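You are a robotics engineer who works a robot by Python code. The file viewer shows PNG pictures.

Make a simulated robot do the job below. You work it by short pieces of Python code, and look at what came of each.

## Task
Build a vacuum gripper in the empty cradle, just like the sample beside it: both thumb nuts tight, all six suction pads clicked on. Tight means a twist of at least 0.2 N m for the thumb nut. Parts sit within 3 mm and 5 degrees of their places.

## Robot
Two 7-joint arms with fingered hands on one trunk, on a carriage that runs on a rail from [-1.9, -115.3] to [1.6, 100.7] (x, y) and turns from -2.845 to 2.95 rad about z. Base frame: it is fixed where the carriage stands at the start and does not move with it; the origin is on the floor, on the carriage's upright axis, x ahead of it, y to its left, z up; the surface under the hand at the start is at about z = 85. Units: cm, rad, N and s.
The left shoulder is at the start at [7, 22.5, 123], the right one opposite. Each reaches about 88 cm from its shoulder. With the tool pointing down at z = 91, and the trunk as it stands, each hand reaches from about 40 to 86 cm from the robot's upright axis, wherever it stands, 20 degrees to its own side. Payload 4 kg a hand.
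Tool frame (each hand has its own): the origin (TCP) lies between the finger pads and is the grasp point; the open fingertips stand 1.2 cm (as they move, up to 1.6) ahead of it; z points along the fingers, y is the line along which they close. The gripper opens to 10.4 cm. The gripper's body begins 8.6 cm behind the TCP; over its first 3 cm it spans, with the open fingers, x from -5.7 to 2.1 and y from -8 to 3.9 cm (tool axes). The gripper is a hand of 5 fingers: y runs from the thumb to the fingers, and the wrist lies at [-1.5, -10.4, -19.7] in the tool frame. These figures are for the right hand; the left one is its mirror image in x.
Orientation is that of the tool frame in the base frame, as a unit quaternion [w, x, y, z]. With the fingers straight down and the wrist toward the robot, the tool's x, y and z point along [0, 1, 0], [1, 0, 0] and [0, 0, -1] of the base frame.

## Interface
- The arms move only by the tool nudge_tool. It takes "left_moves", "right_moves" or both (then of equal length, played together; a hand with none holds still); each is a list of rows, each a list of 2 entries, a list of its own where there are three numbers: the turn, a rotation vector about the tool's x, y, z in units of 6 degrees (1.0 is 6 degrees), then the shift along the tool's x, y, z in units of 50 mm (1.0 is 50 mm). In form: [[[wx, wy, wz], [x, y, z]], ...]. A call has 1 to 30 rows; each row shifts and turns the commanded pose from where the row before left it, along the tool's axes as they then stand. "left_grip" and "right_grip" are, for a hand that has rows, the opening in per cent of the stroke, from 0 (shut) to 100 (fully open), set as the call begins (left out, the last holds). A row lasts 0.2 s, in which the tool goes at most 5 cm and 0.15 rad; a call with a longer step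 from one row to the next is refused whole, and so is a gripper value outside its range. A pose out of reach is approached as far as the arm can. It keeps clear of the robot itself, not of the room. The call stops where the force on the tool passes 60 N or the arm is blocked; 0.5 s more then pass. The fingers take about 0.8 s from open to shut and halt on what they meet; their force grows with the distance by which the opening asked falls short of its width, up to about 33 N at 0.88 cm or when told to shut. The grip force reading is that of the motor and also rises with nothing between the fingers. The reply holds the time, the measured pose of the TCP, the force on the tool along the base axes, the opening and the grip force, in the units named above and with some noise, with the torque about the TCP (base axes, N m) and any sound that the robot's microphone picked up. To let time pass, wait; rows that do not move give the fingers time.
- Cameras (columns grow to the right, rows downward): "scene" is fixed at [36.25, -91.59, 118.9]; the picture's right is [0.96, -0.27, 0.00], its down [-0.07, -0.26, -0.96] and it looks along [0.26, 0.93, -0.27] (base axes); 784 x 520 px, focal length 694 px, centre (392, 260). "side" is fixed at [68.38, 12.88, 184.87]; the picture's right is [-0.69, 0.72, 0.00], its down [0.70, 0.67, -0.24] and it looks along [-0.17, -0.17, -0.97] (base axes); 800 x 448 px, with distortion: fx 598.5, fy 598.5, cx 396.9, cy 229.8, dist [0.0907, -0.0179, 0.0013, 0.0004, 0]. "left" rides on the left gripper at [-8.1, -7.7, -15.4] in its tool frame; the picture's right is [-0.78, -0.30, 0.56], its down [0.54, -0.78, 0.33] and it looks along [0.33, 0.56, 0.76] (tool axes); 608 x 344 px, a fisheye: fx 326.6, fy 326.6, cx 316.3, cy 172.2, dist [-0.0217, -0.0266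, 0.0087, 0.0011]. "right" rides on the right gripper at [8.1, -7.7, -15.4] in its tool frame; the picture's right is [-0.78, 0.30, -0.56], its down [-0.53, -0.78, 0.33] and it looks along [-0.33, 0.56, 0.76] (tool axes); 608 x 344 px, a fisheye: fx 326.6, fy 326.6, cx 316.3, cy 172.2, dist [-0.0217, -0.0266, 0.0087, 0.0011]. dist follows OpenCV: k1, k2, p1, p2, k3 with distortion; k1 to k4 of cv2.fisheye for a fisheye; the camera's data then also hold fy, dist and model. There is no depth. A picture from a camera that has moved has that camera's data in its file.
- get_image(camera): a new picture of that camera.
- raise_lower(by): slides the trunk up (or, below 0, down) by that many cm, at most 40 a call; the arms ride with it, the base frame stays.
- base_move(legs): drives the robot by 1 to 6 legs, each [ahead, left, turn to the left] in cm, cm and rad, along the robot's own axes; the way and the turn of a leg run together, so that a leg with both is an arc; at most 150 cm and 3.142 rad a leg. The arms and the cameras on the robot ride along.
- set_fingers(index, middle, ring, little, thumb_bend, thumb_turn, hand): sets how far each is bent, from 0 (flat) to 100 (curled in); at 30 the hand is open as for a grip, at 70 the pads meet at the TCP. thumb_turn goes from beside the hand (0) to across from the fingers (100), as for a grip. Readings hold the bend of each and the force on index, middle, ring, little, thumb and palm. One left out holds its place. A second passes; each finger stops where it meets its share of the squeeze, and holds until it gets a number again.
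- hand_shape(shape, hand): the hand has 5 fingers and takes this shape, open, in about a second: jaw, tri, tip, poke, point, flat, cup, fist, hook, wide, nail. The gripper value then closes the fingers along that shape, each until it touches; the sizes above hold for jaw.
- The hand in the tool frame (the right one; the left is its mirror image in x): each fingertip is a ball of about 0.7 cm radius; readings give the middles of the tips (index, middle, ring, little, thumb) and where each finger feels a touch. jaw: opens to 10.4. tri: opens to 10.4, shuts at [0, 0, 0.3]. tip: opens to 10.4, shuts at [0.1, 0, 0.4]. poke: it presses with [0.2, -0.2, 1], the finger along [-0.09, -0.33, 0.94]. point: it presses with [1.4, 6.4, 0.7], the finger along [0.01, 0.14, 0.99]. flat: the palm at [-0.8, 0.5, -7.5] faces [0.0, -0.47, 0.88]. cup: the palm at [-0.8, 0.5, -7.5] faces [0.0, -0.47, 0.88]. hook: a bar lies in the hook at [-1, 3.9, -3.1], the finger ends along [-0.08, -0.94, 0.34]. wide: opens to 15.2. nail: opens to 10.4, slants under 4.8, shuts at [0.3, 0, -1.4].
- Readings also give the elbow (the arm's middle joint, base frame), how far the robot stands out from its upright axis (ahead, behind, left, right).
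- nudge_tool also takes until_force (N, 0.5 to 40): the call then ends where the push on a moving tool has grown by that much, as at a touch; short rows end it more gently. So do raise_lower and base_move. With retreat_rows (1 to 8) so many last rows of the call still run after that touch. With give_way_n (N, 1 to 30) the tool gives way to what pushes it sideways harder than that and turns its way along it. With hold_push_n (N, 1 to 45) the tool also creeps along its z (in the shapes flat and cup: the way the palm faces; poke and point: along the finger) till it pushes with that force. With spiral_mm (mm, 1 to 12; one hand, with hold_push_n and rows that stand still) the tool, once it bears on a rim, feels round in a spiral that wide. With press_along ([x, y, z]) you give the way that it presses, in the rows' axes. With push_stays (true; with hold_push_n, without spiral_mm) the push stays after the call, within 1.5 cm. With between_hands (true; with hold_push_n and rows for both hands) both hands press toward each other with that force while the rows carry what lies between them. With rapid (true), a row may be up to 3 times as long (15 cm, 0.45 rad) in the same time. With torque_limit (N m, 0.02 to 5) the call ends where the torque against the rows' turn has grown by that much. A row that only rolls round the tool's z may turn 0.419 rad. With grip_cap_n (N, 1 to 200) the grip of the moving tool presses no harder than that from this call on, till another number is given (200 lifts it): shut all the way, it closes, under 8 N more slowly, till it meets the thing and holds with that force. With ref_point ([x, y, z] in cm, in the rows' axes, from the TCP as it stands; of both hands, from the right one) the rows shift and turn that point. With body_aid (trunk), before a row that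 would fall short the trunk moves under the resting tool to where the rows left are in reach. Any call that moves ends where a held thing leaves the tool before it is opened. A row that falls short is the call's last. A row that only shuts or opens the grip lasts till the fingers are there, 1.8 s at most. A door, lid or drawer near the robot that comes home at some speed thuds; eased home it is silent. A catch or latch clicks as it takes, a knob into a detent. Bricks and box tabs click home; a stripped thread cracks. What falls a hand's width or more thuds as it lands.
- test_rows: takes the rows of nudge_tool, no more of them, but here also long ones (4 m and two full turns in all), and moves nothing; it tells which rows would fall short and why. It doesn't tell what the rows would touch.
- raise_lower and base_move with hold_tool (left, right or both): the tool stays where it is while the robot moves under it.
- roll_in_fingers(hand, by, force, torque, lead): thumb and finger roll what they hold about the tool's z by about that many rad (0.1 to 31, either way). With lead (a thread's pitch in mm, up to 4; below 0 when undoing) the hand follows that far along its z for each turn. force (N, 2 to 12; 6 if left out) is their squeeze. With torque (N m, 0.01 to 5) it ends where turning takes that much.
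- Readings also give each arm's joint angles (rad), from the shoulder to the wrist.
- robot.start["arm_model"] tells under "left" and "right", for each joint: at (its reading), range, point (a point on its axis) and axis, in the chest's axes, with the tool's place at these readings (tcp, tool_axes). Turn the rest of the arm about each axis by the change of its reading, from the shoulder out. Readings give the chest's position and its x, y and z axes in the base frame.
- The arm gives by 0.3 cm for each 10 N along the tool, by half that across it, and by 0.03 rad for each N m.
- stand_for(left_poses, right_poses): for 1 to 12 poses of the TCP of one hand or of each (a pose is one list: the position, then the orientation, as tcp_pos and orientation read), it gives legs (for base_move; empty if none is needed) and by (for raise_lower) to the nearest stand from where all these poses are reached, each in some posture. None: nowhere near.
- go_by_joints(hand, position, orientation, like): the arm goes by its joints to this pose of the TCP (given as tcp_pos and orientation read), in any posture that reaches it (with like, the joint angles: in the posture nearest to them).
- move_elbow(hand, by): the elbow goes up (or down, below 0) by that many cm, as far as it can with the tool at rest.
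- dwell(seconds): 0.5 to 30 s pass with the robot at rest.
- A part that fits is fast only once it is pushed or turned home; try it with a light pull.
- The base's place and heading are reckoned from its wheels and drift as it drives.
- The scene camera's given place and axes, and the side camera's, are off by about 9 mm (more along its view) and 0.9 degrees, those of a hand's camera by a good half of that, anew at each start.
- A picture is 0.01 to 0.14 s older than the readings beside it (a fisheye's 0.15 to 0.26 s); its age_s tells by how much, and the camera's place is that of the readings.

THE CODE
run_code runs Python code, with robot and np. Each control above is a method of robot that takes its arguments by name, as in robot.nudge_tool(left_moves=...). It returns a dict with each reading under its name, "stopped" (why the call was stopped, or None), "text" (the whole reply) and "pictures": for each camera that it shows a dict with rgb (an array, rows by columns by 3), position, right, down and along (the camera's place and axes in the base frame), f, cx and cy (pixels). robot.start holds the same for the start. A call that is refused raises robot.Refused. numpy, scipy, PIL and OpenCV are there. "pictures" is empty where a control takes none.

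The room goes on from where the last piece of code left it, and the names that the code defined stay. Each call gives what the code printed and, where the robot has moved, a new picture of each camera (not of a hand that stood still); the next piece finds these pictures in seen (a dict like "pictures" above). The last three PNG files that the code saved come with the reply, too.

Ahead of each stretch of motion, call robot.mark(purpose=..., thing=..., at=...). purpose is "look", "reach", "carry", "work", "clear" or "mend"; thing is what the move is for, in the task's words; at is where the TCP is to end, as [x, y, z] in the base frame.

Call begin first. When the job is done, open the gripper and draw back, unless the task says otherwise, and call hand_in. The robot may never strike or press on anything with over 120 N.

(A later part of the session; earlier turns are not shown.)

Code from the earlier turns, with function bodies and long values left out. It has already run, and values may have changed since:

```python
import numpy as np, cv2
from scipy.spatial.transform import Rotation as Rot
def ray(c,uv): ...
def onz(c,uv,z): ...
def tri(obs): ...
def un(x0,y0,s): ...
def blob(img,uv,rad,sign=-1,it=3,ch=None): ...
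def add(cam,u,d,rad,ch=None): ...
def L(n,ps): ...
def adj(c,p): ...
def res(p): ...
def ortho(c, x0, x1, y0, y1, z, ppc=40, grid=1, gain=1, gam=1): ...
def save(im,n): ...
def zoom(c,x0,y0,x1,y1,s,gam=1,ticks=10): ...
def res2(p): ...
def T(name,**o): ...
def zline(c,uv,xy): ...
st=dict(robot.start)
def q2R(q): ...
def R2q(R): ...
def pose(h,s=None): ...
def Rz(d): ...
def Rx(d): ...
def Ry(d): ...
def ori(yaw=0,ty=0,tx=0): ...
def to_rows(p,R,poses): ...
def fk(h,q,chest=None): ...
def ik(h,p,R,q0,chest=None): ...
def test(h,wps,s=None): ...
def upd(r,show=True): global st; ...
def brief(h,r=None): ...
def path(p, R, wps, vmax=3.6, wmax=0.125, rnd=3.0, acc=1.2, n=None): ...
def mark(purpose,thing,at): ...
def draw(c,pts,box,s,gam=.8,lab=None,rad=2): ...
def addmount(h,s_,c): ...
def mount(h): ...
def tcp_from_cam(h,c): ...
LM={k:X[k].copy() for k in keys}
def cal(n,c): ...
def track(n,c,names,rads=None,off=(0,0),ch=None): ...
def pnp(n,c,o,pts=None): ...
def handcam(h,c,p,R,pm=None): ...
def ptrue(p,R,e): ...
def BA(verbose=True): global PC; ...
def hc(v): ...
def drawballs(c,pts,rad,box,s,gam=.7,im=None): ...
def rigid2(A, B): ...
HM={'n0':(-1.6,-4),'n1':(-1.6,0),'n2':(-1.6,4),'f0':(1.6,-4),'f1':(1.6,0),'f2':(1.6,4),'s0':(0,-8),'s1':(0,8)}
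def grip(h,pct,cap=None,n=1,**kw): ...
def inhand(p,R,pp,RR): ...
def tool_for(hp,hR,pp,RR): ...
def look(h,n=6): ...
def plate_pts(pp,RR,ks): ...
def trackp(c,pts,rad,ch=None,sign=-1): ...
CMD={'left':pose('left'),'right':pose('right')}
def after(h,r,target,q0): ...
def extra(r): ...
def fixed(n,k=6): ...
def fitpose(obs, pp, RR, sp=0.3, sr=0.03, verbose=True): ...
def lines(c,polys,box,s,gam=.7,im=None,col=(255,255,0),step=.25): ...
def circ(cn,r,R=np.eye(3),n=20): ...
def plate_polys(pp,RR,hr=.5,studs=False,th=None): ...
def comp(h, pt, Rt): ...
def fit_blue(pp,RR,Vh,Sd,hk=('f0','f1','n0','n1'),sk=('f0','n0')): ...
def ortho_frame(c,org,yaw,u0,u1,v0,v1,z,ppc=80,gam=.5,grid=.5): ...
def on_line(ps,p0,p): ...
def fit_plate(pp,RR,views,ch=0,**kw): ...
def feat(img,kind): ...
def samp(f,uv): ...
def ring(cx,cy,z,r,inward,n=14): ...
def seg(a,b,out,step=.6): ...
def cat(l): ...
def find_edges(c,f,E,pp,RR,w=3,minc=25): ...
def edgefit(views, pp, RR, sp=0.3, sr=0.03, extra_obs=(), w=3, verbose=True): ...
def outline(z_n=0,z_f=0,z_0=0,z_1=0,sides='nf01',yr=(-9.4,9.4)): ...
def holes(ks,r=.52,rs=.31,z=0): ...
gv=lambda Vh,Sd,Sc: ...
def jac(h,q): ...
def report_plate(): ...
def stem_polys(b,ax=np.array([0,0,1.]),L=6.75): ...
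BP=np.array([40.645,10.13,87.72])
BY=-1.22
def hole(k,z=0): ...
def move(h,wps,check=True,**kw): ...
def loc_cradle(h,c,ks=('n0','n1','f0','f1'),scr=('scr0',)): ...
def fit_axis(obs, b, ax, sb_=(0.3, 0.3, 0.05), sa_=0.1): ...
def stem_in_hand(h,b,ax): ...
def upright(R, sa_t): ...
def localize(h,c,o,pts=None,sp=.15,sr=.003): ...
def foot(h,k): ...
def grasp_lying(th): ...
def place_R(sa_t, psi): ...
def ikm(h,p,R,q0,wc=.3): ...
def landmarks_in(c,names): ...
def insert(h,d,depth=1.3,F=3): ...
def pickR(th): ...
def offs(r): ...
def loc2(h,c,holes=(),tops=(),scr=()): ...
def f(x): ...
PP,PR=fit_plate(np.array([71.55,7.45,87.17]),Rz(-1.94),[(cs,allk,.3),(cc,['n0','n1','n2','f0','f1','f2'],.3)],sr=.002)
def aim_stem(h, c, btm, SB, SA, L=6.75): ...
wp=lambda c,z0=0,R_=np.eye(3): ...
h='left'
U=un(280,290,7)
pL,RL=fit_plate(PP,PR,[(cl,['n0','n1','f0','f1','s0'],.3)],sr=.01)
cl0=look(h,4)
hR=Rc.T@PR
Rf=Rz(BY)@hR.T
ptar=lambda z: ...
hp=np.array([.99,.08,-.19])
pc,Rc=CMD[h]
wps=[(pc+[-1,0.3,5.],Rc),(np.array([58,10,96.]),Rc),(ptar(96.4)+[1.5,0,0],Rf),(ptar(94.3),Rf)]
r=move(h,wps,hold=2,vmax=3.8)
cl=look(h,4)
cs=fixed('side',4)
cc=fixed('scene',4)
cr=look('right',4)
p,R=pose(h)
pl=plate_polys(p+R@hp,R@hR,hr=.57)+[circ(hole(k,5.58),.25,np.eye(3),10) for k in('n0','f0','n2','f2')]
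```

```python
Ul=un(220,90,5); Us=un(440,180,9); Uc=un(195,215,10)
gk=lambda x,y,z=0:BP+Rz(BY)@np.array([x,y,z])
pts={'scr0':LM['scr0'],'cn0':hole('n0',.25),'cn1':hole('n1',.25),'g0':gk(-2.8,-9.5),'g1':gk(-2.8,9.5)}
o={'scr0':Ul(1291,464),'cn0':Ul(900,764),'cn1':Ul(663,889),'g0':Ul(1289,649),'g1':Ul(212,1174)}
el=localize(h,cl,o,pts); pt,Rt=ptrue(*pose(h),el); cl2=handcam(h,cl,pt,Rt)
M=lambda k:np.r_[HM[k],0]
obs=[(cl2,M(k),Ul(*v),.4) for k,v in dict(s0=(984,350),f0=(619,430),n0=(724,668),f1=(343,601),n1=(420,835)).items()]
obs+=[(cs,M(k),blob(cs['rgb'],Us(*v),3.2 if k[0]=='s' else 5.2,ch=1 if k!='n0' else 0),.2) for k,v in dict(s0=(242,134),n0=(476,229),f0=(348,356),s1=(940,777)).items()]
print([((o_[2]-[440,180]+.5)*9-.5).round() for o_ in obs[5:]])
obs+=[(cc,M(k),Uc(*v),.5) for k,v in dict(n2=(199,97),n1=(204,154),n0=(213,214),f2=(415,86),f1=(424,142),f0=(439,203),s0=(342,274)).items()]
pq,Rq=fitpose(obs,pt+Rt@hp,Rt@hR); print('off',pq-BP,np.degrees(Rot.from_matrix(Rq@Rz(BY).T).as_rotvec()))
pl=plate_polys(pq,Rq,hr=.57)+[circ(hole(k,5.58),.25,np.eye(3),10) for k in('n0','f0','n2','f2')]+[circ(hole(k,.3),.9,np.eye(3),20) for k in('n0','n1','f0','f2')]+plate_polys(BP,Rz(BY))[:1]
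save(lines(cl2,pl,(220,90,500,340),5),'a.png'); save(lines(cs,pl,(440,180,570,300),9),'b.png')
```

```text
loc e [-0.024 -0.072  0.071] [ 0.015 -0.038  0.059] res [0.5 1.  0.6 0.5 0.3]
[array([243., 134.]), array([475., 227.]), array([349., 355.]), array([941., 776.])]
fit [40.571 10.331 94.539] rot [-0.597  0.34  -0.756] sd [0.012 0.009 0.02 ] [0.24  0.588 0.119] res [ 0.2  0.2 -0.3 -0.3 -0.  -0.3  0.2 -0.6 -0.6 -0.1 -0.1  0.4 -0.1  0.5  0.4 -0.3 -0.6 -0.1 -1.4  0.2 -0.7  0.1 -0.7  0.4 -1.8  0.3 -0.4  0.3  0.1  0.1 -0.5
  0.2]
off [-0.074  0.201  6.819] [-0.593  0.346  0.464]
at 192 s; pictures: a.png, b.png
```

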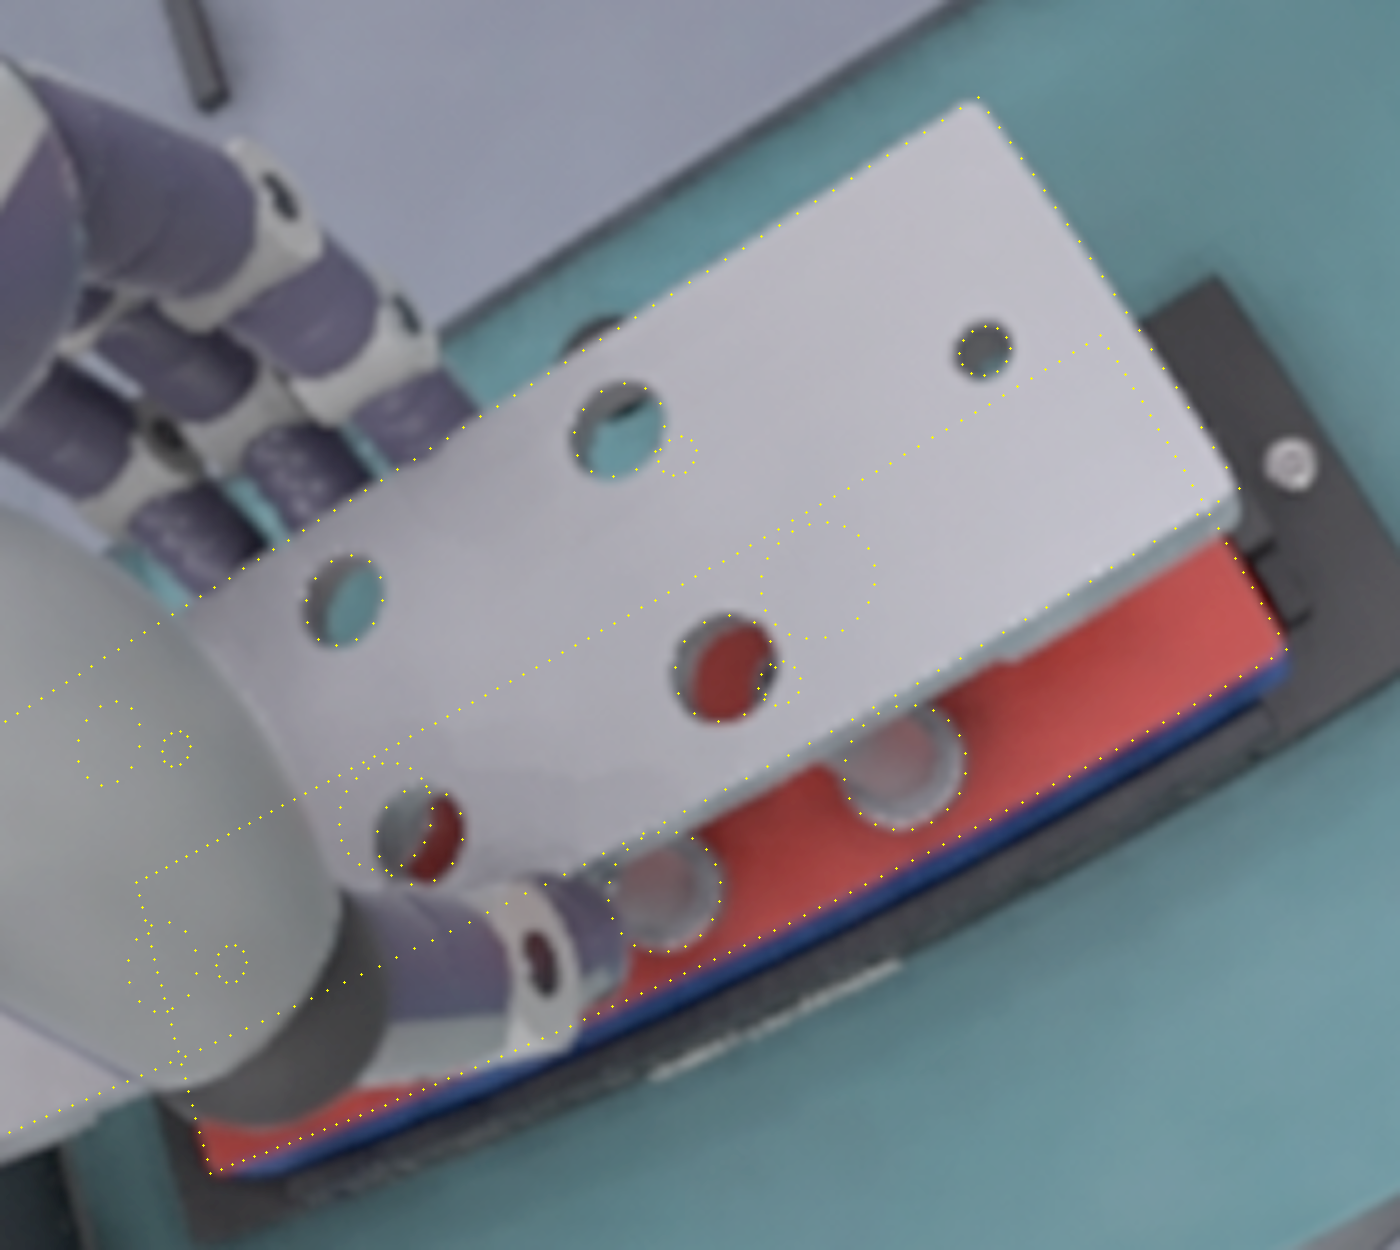

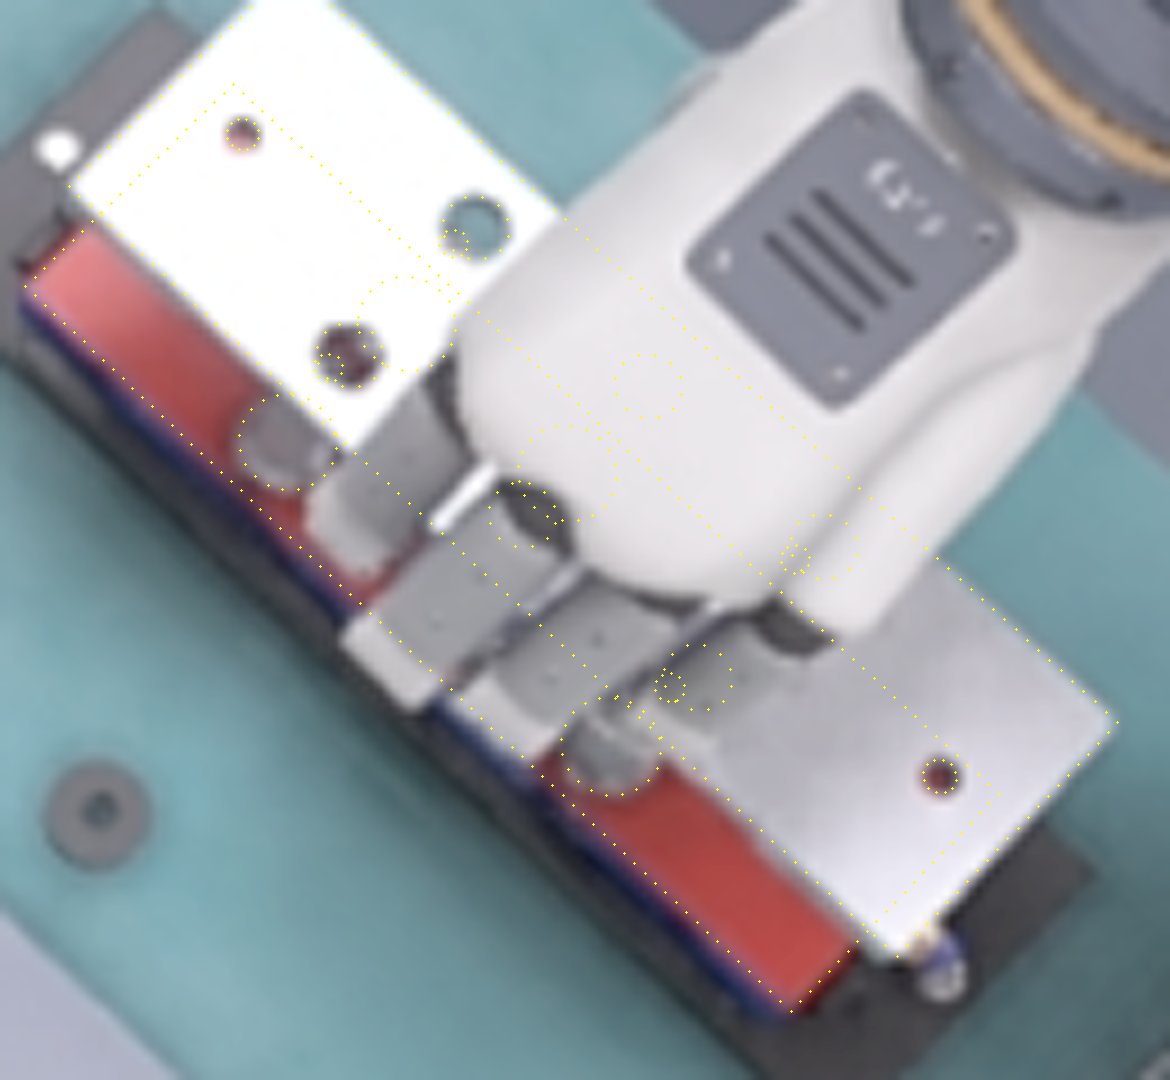

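```python
pc,Rc=CMD[h]
dR=Rz(BY)@Rq.T; Rn=dR@Rc
pn=pc+np.r_[(BP-pq)[:2],0]+(dR-np.eye(3))@(pt-pq)
ztop=pq[2]; z0=pc[2]
r=move(h,[(pn-[0,0,.4],Rn),(pn-[0,0,ztop-88.6],Rn)],vmax=.4,acc=.15,rnd=.15,until_force=4,hold=1)
print('plate top by command',ztop-(z0-CMD[h][0][2]),r.get('left_touch'))
```

```text
left t 193.9 stop: stopped in row 8 (left hand): the force on the tool changed by as much as was asked; the commanded pose now lies on the row's line, as far along as the tool got pos [40.8   9.03 92.9 ] rot(vs down,deg) [-3.567  0.162 -1.702] F [-0.4, 0.1, -0.2] T [-0.09, 0.05, 0.0] w 4.56 gf 23.1
   tips [[-0.56, 3.28, 0.39], [1.21, 3.3, 0.43], [2.8, 3.19, -0.04], [4.27, 2.83, -1.36], [-0.05, -3.11, 0.36]] ff [12.5, 6.4, 2.4, 0.1, 21.4, 0.0] q [1.201, 0.707, -1.866, 2.285, 0.339, -1.412, 1.792] chest z 130.07
   err [0.189 0.098 4.67 ] [-0.157  0.452 -0.021]
   > stopped in row 8 (left hand): the force on the tool changed by as much as was asked; the commanded pose now lies on the row's line, as far along as the tool got
plate top by command 93.2595242973693 [[-0.5, 2.95, 0.42], [1.04, 2.77, 0.42], [2.7, 2.79, 0.02], None, [-0.04, -2.82, 0.35]]
at 194 s; pictures: scene, left, side
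```

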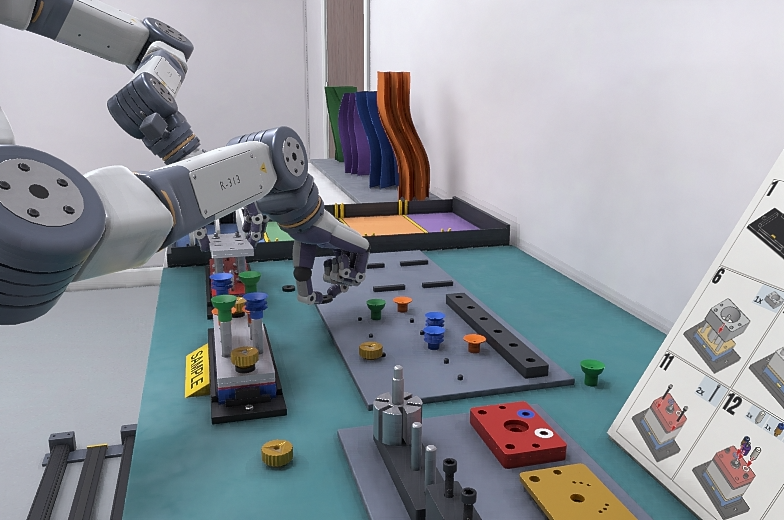

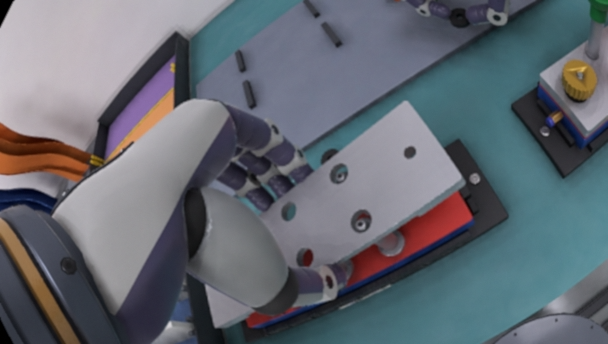

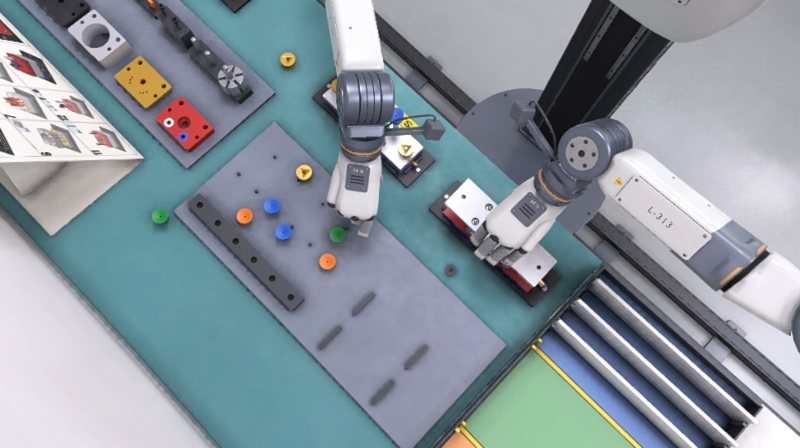

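```python
cl=look(h,4); cs=fixed('side',4); cc=fixed('scene',4); cr=look('right',4)
p,R=pose(h); hp2,hR2=inhand(pt,Rt,pq,Rq); pl=plate_polys(p+R@hp2,R@hR2,hr=.57)+[circ(hole(k,5.58),.25,np.eye(3),10) for k in('n0','f0','n2','f2')]
save(zoom(cl,220,90,500,340,5,.7),'a.png'); save(lines(cs,pl,(440,180,570,300),9),'b.png'); save(np.hstack([lines(cc,pl,(195,215,270,300),10),lines(cr,pl,(0,0,130,170),5)]),'c.png')
```

```text
at 194 s; pictures: a.png, b.png, c.png
```

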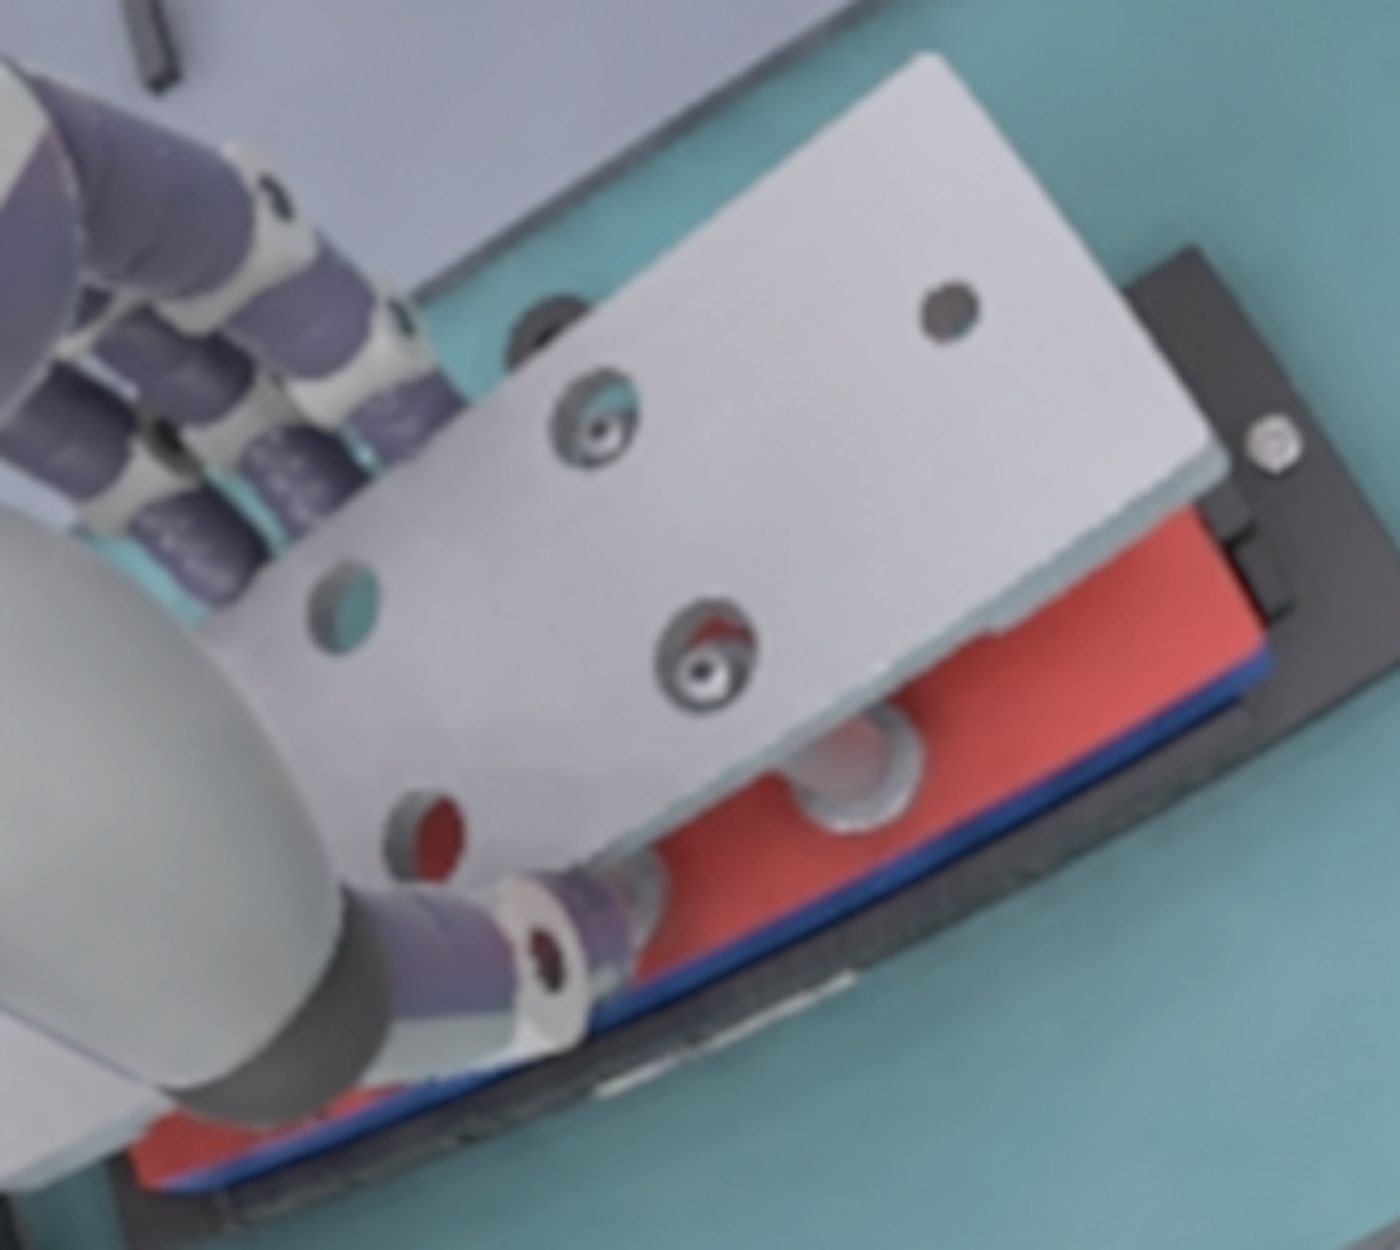

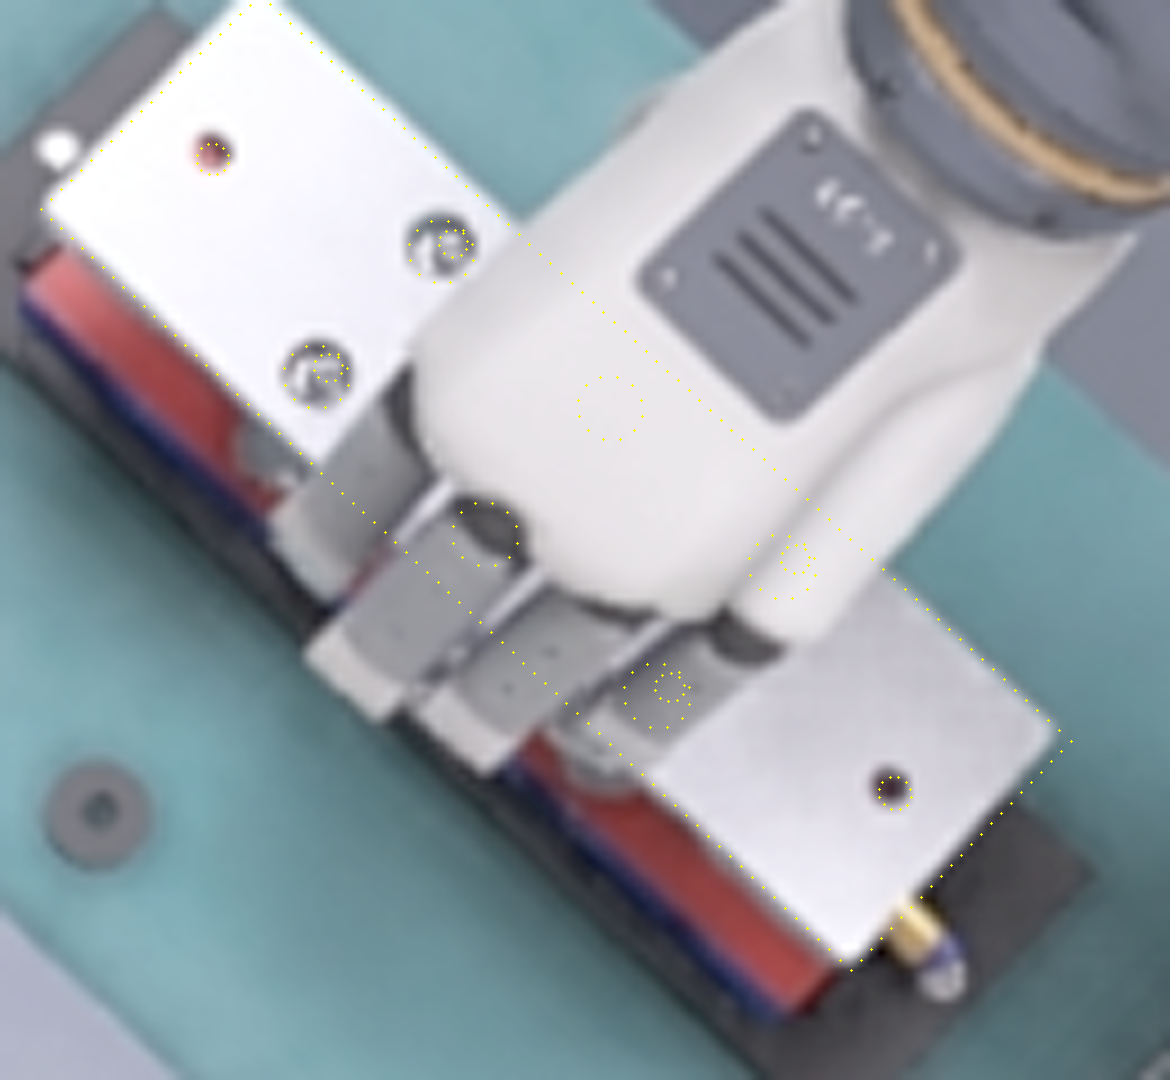

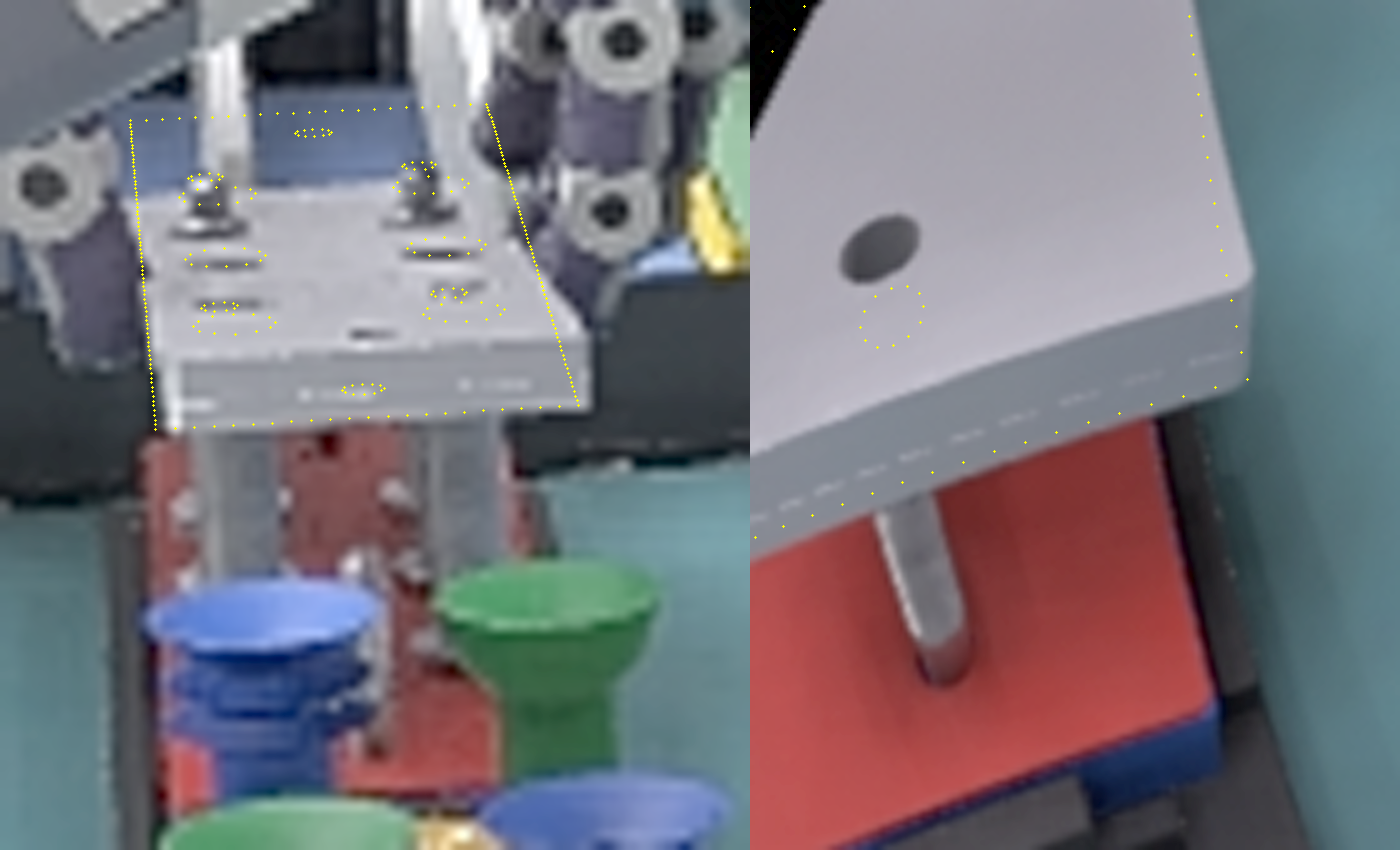

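```python
pts={'scr0':LM['scr0'],'cn0':hole('n0',.25),'g0':gk(-2.8,-9.5),'g1':gk(-2.8,9.5),'tn0':hole('n0',5.55),'tf0':hole('f0',5.55)}
o={'scr0':Ul(1274,443),'cn0':Ul(856,766),'g0':Ul(1271,645),'g1':Ul(143,1190),'tn0':Ul(703,671),'tf0':Ul(599,429)}
el=localize(h,cl,o,pts); pt,Rt=ptrue(*pose(h),el); cl2=handcam(h,cl,pt,Rt)
obs=[(cl2,M(k),Ul(*v),.4) for k,v in dict(s0=(950,311),f0=(595,418),n0=(706,656),f1=(343,606),n1=(424,837)).items()]
obs+=[(cs,M(k),Us(*v),.25) for k,v in dict(s0=(212,151),n0=(440,246),f0=(317,373),s1=(889,786)).items()]
obs+=[(cc,M(k),Uc(*v),.5) for k,v in dict(n2=(209,230),n1=(218,264),n0=(229,303),f2=(422,217),f1=(441,253),f0=(458,286),s0=(372,333)).items()]
pq,Rq=fitpose(obs,pt+Rt@hp2,Rx(-5)@Rt@hR2,sr=.1); print('off',pq-BP,np.degrees(Rot.from_matrix(Rq@Rz(BY).T).as_rotvec()))
for k in HM: print(k,np.round(pq+Rq@np.r_[HM[k],-.6]-hole(k),2))
print('in hand',inhand(pt,Rt,pq,Rq)[0],hp2,'tcp',pt-CMD[h][0])
pl=plate_polys(pq,Rq,hr=.57)+[circ(hole(k,5.55),.25,np.eye(3),10) for k in('n0','f0','n2','f2')]+[circ(hole(k,.3),.9,np.eye(3),20) for k in('n0',)]+plate_polys(BP,Rz(BY))[:1]
save(lines(cl2,pl,(220,90,500,340),5),'a.png')
```

```text
loc e [-0.13  -0.068 -0.069] [-0.017 -0.911  0.081] res [0.4 0.5 1.2 0.3 0.1 0.2]
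fit [40.687 10.033 92.872] rot [-6.208 -0.311  0.428] sd [0.014 0.011 0.023] [0.269 0.635 0.147] res [ 0.2 -0.2  0.  -0.6  0.  -1.7 -0.3 -0.5 -0.7 -0.5  1.3 -0.   1.  -0.6  1.7 -0.3  0.6  0.3 -1.   1.  -0.2  1.3  0.4  1.  -1.   0.7 -0.7  0.4  0.4  1.1 -1.3
  1.5]
off [ 0.042 -0.097  5.152] [-6.212 -0.245  1.646]
n0 [ 0.16 -0.19  4.98]
n1 [ 0.05 -0.21  4.55]
n2 [-0.07 -0.23  4.11]
f0 [ 0.16 -0.09  5.  ]
f1 [ 0.05 -0.12  4.56]
f2 [-0.07 -0.14  4.13]
s0 [ 0.27 -0.12  5.42]
s1 [-0.18 -0.21  3.69]
in hand [ 1.067 -0.013 -0.107] [ 1.022 -0.011 -0.189] tcp [ 0.06   0.03  -0.069]
at 194 s; pictures: a.png
```

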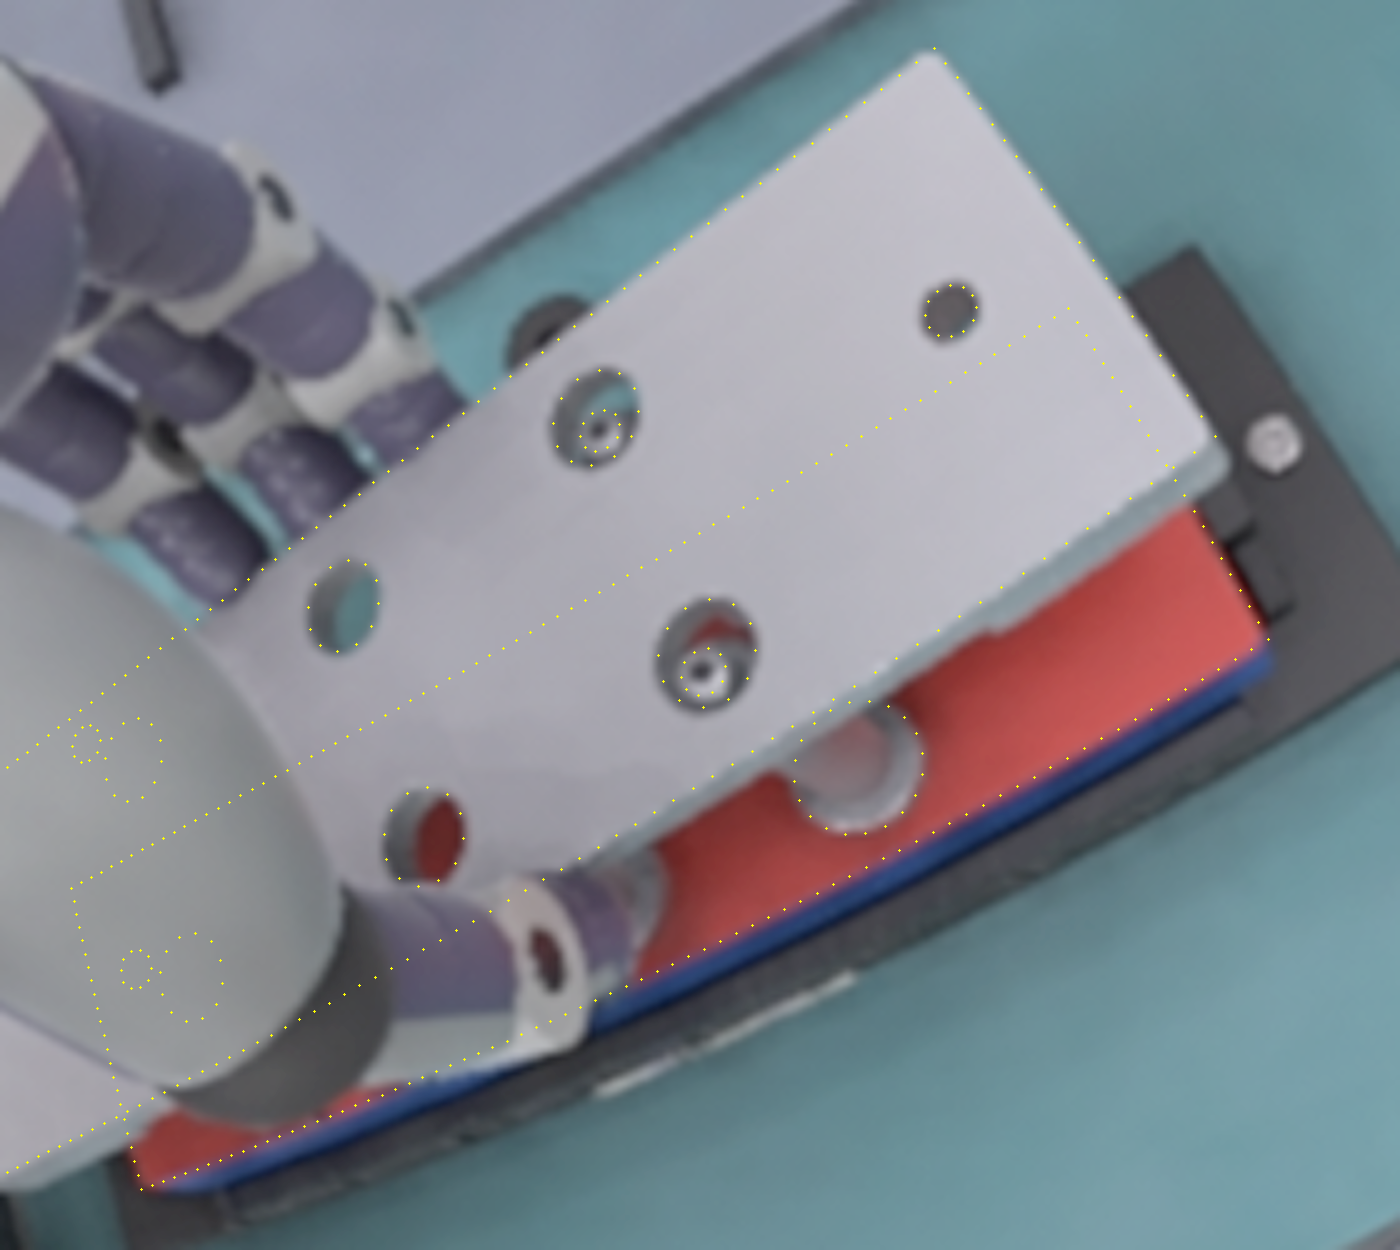

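```python
hp3,hR3=inhand(pt,Rt,pq,Rq); pc,Rc=CMD[h]
def cmd_for(pp,RR):
    # command that puts the held plate at pp,RR, relative to the measured state
    dR=RR@Rq.T; return pc+(pp+dR@(pt-pq)-pt),dR@Rc
Ra=Rz(-1.65)@Rq; pa=pq+[-.045,.14,.12]
Rb=Rz(BY); pb=BP+[0,0,4.1+.6-.1]
for k in('n0','f0','n2','f2'): print(k,np.round(pa+Ra@np.r_[HM[k],-.6]-hole(k),2))
r=move(h,[cmd_for(pa,Ra),cmd_for(pb,Rb)],vmax=.2,acc=.12,wmax=.022,rnd=.02,until_force=2.6,hold=1); print(r.get('left_touch'))
cl=look(h,4); cc=fixed('scene',4); cs=fixed('side',3)
pl=plate_polys(pb,Rb,hr=.57)
save(zoom(cl,220,90,500,340,4,.7),'a.png'); save(np.hstack([lines(cc,pl,(195,215,270,300),10),lines(cs,pl,(440,180,570,350),5)]),'c.png')
```

```text
n0 [-0.   0.   5.1]
f0 [-0.    0.    5.12]
n2 [-0.   -0.05  4.23]
f2 [-0.   -0.05  4.25]
left t 195.5 stop: stopped in row 6 (left hand): the force on the tool changed by as much as was asked; the commanded pose now lies on the row's line, as far along as the tool got pos [40.7   9.22 92.86] rot(vs down,deg) [-0.73  -0.081 -3.324] F [0.2, -0.6, -0.3] T [-0.06, 0.02, 0.01] w 4.56 gf 23.8
   tips [[-0.56, 3.28, 0.39], [1.21, 3.3, 0.43], [2.8, 3.19, -0.04], [4.27, 2.83, -1.36], [-0.05, -3.11, 0.36]] ff [12.6, 6.8, 2.2, 0.1, 21.8, 0.0] q [1.211, 0.688, -1.874, 2.283, 0.349, -1.442, 1.751] chest z 130.06
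   err [0.163 0.18  0.628] [-3.534 -0.076  0.021]
   > stopped in row 6 (left hand): the force on the tool changed by as much as was asked; the commanded pose now lies on the row's line, as far along as the tool got
[[-0.44, 2.87, 0.49], [1.09, 2.75, 0.47], [2.7, 2.75, 0.21], None, [-0.02, -2.81, 0.25]]
at 196 s; pictures: scene, side, a.png, c.png
```

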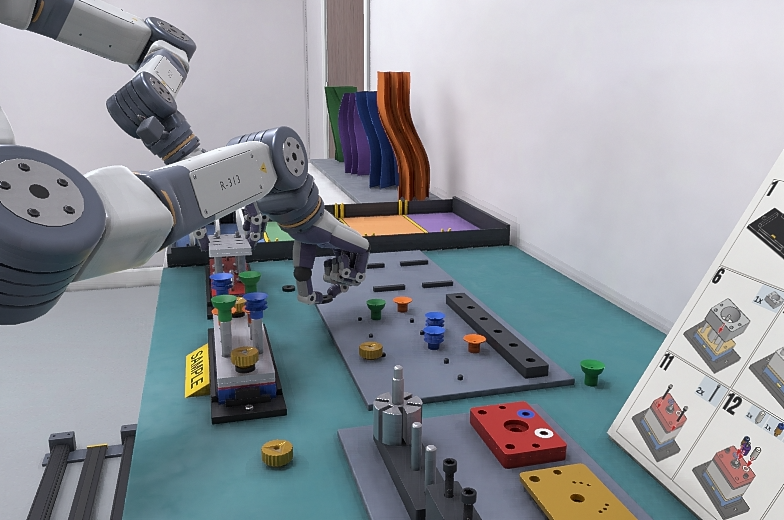

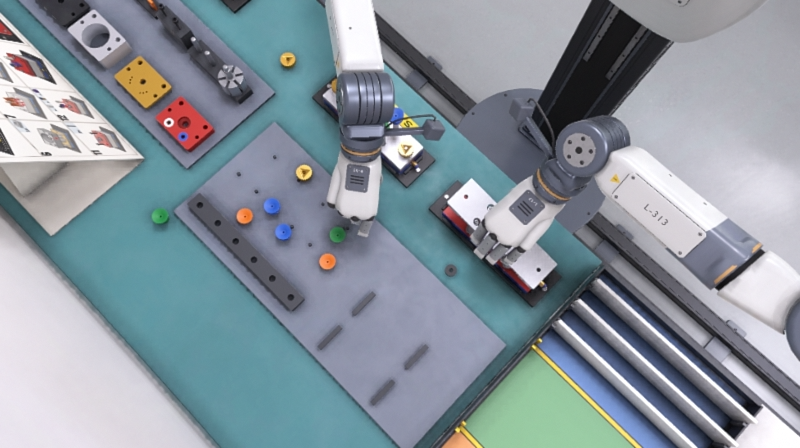

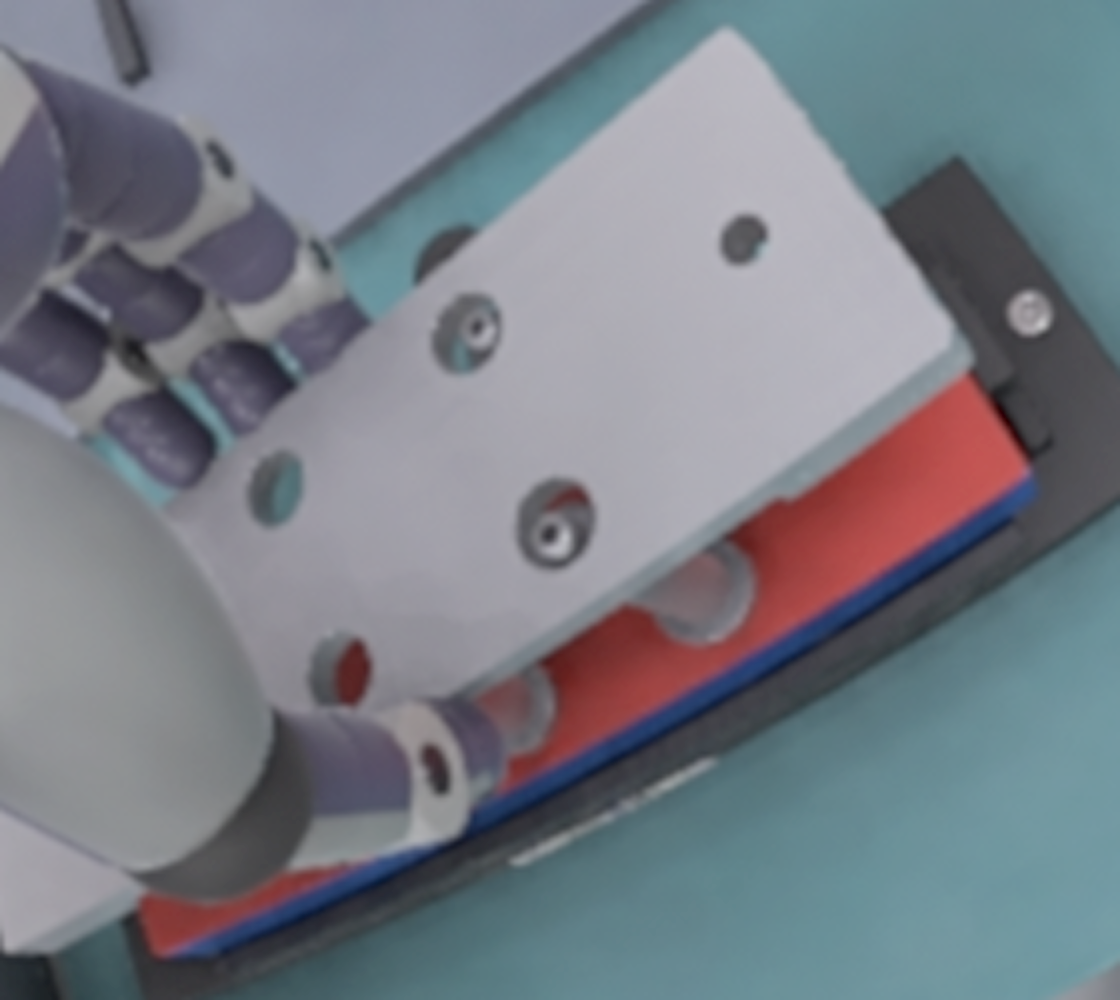

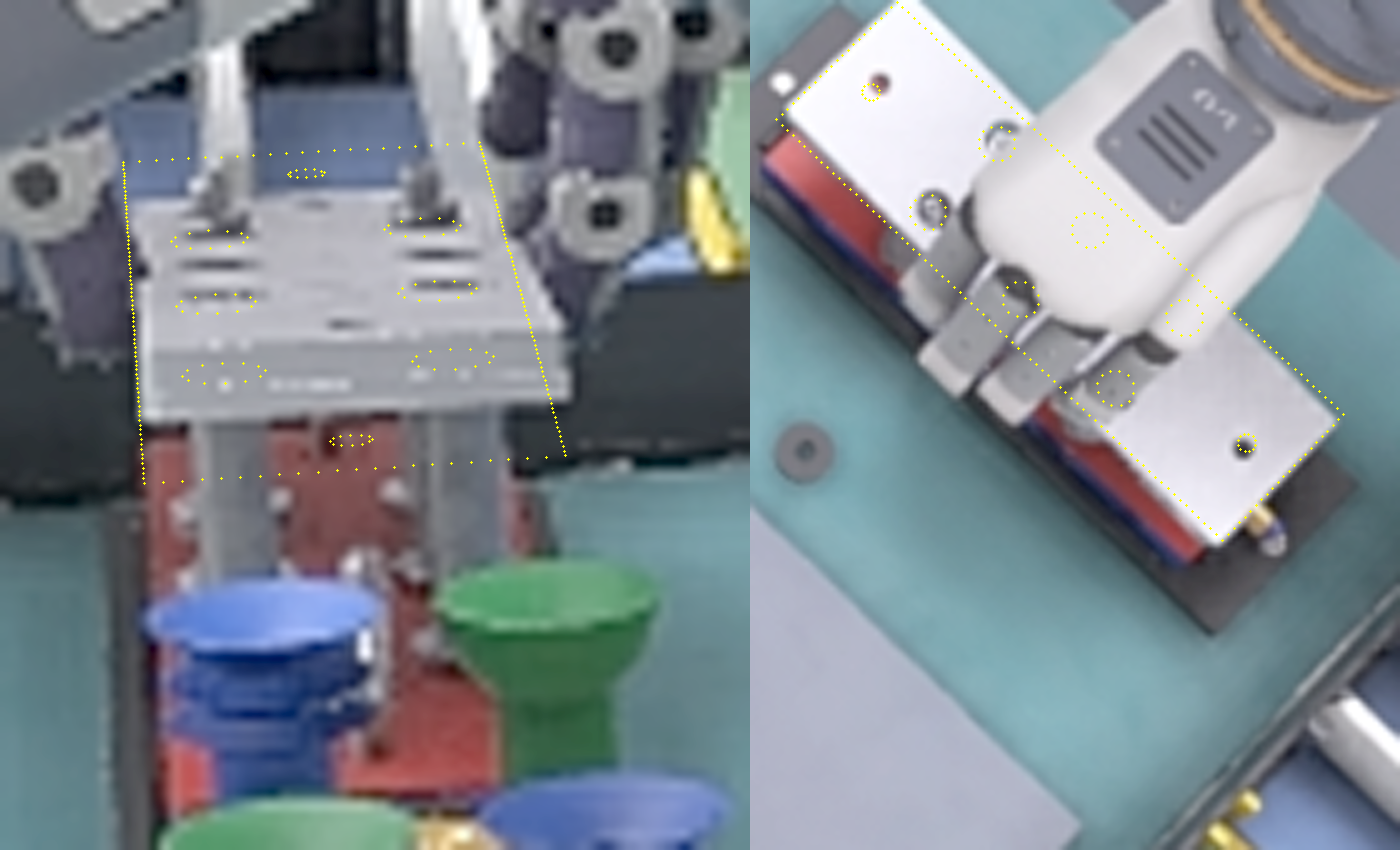

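```python
Ul=un(220,90,4); Us=un(440,180,5)
pts={'scr0':LM['scr0'],'g0':gk(-2.8,-9.5),'g1':gk(-2.8,9.5),'cn1':hole('n1',.25)}
o={'scr0':Ul(1029,313),'g0':Ul(1031,474),'g1':Ul(163,956),'cn1':Ul(511,708)}
el=localize(h,cl,o,pts); pt,Rt=ptrue(*pose(h),el); cl2=handcam(h,cl,pt,Rt)
obs=[(cl2,M(k),Ul(*v),.4) for k,v in dict(s0=(744,239),f0=(467,333),n0=(556,523),f1=(276,488),n1=(341,669)).items()]
obs+=[(cs,M(k),Us(v[0]-750,v[1]),.3) for k,v in dict(s0=(879,84),f0=(932,208),s1=(1244,446)).items()]
obs+=[(cc,M(k),Uc(*v),.5) for k,v in dict(n2=(210,236),n1=(212,264),n0=(216,295),f2=(426,223),f1=(437,253),f0=(445,284),s0=(352,323),s1=(313,204)).items()]
pq,Rq=fitpose(obs,pq,Rq,sr=.1); print('off',pq-BP,np.degrees(Rot.from_matrix(Rq@Rz(BY).T).as_rotvec()))
for k in HM: print(k,np.round(pq+Rq@np.r_[HM[k],-.6]-hole(k),2))
for k,v in dict(n0=(549,533),f0=(477,328)).items(): print('nipple',k,onz(cl2,Ul(*v),93.27)-hole(k))
print('in hand',inhand(pt,Rt,pq,Rq)[0],'tcp',pt-CMD[h][0], np.degrees(Rot.from_matrix(Rt@CMD[h][1].T).as_rotvec()))
pl=plate_polys(pq,Rq,hr=.57)+[circ(hole(k,5.55),.25,np.eye(3),10) for k in('n0','f0','n2','f2')]+[circ(hole(k,.3),.9,np.eye(3),20) for k in('n0','n1')]+plate_polys(BP,Rz(BY))[:1]
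save(lines(cl2,pl,(280,140,440,290),8),'a.png'); save(lines(cs,pl,(440,180,570,300),9),'b.png'); save(lines(cc,pl,(195,215,270,300),12),'c.png')
```

```text
loc e [-0.027 -0.105  0.188] [ 0.242  0.061 -0.083] res [0.1 0.2 0.6 0.6]
fit [40.737 10.24  92.938] rot [-7.249  0.369 -1.094] sd [0.016 0.013 0.025] [0.269 0.664 0.16 ] res [-0.9  0.3  0.2  0.3  0.2 -0.6  1.6  0.4  1.4  1.6 -0.3 -0.7  1.2  0.1 -0.6  0.8  0.7 -1.2  1.5 -0.7  1.9 -0.3  0.1 -0.8  0.6 -0.9  1.9 -0.6 -0.1 -0.2 -0.3
 -1.5]
off [0.092 0.11  5.218] [-7.245  0.446  0.125]
n0 [0.1  0.06 5.14]
n1 [0.09 0.03 4.63]
n2 [ 0.08 -0.    4.13]
f0 [0.1  0.07 5.12]
f1 [0.09 0.04 4.61]
f2 [0.08 0.01 4.11]
s0 [0.11 0.1  5.63]
s1 [ 0.07 -0.03  3.61]
nipple n0 [0.115 0.35  5.55 ]
nipple f0 [0.192 0.029 5.55 ]
in hand [ 1.127 -0.002  0.1  ] tcp [0.137 0.049 0.182] [ 0.64   0.083 -0.061]
at 196 s; pictures: a.png, b.png, c.png
```

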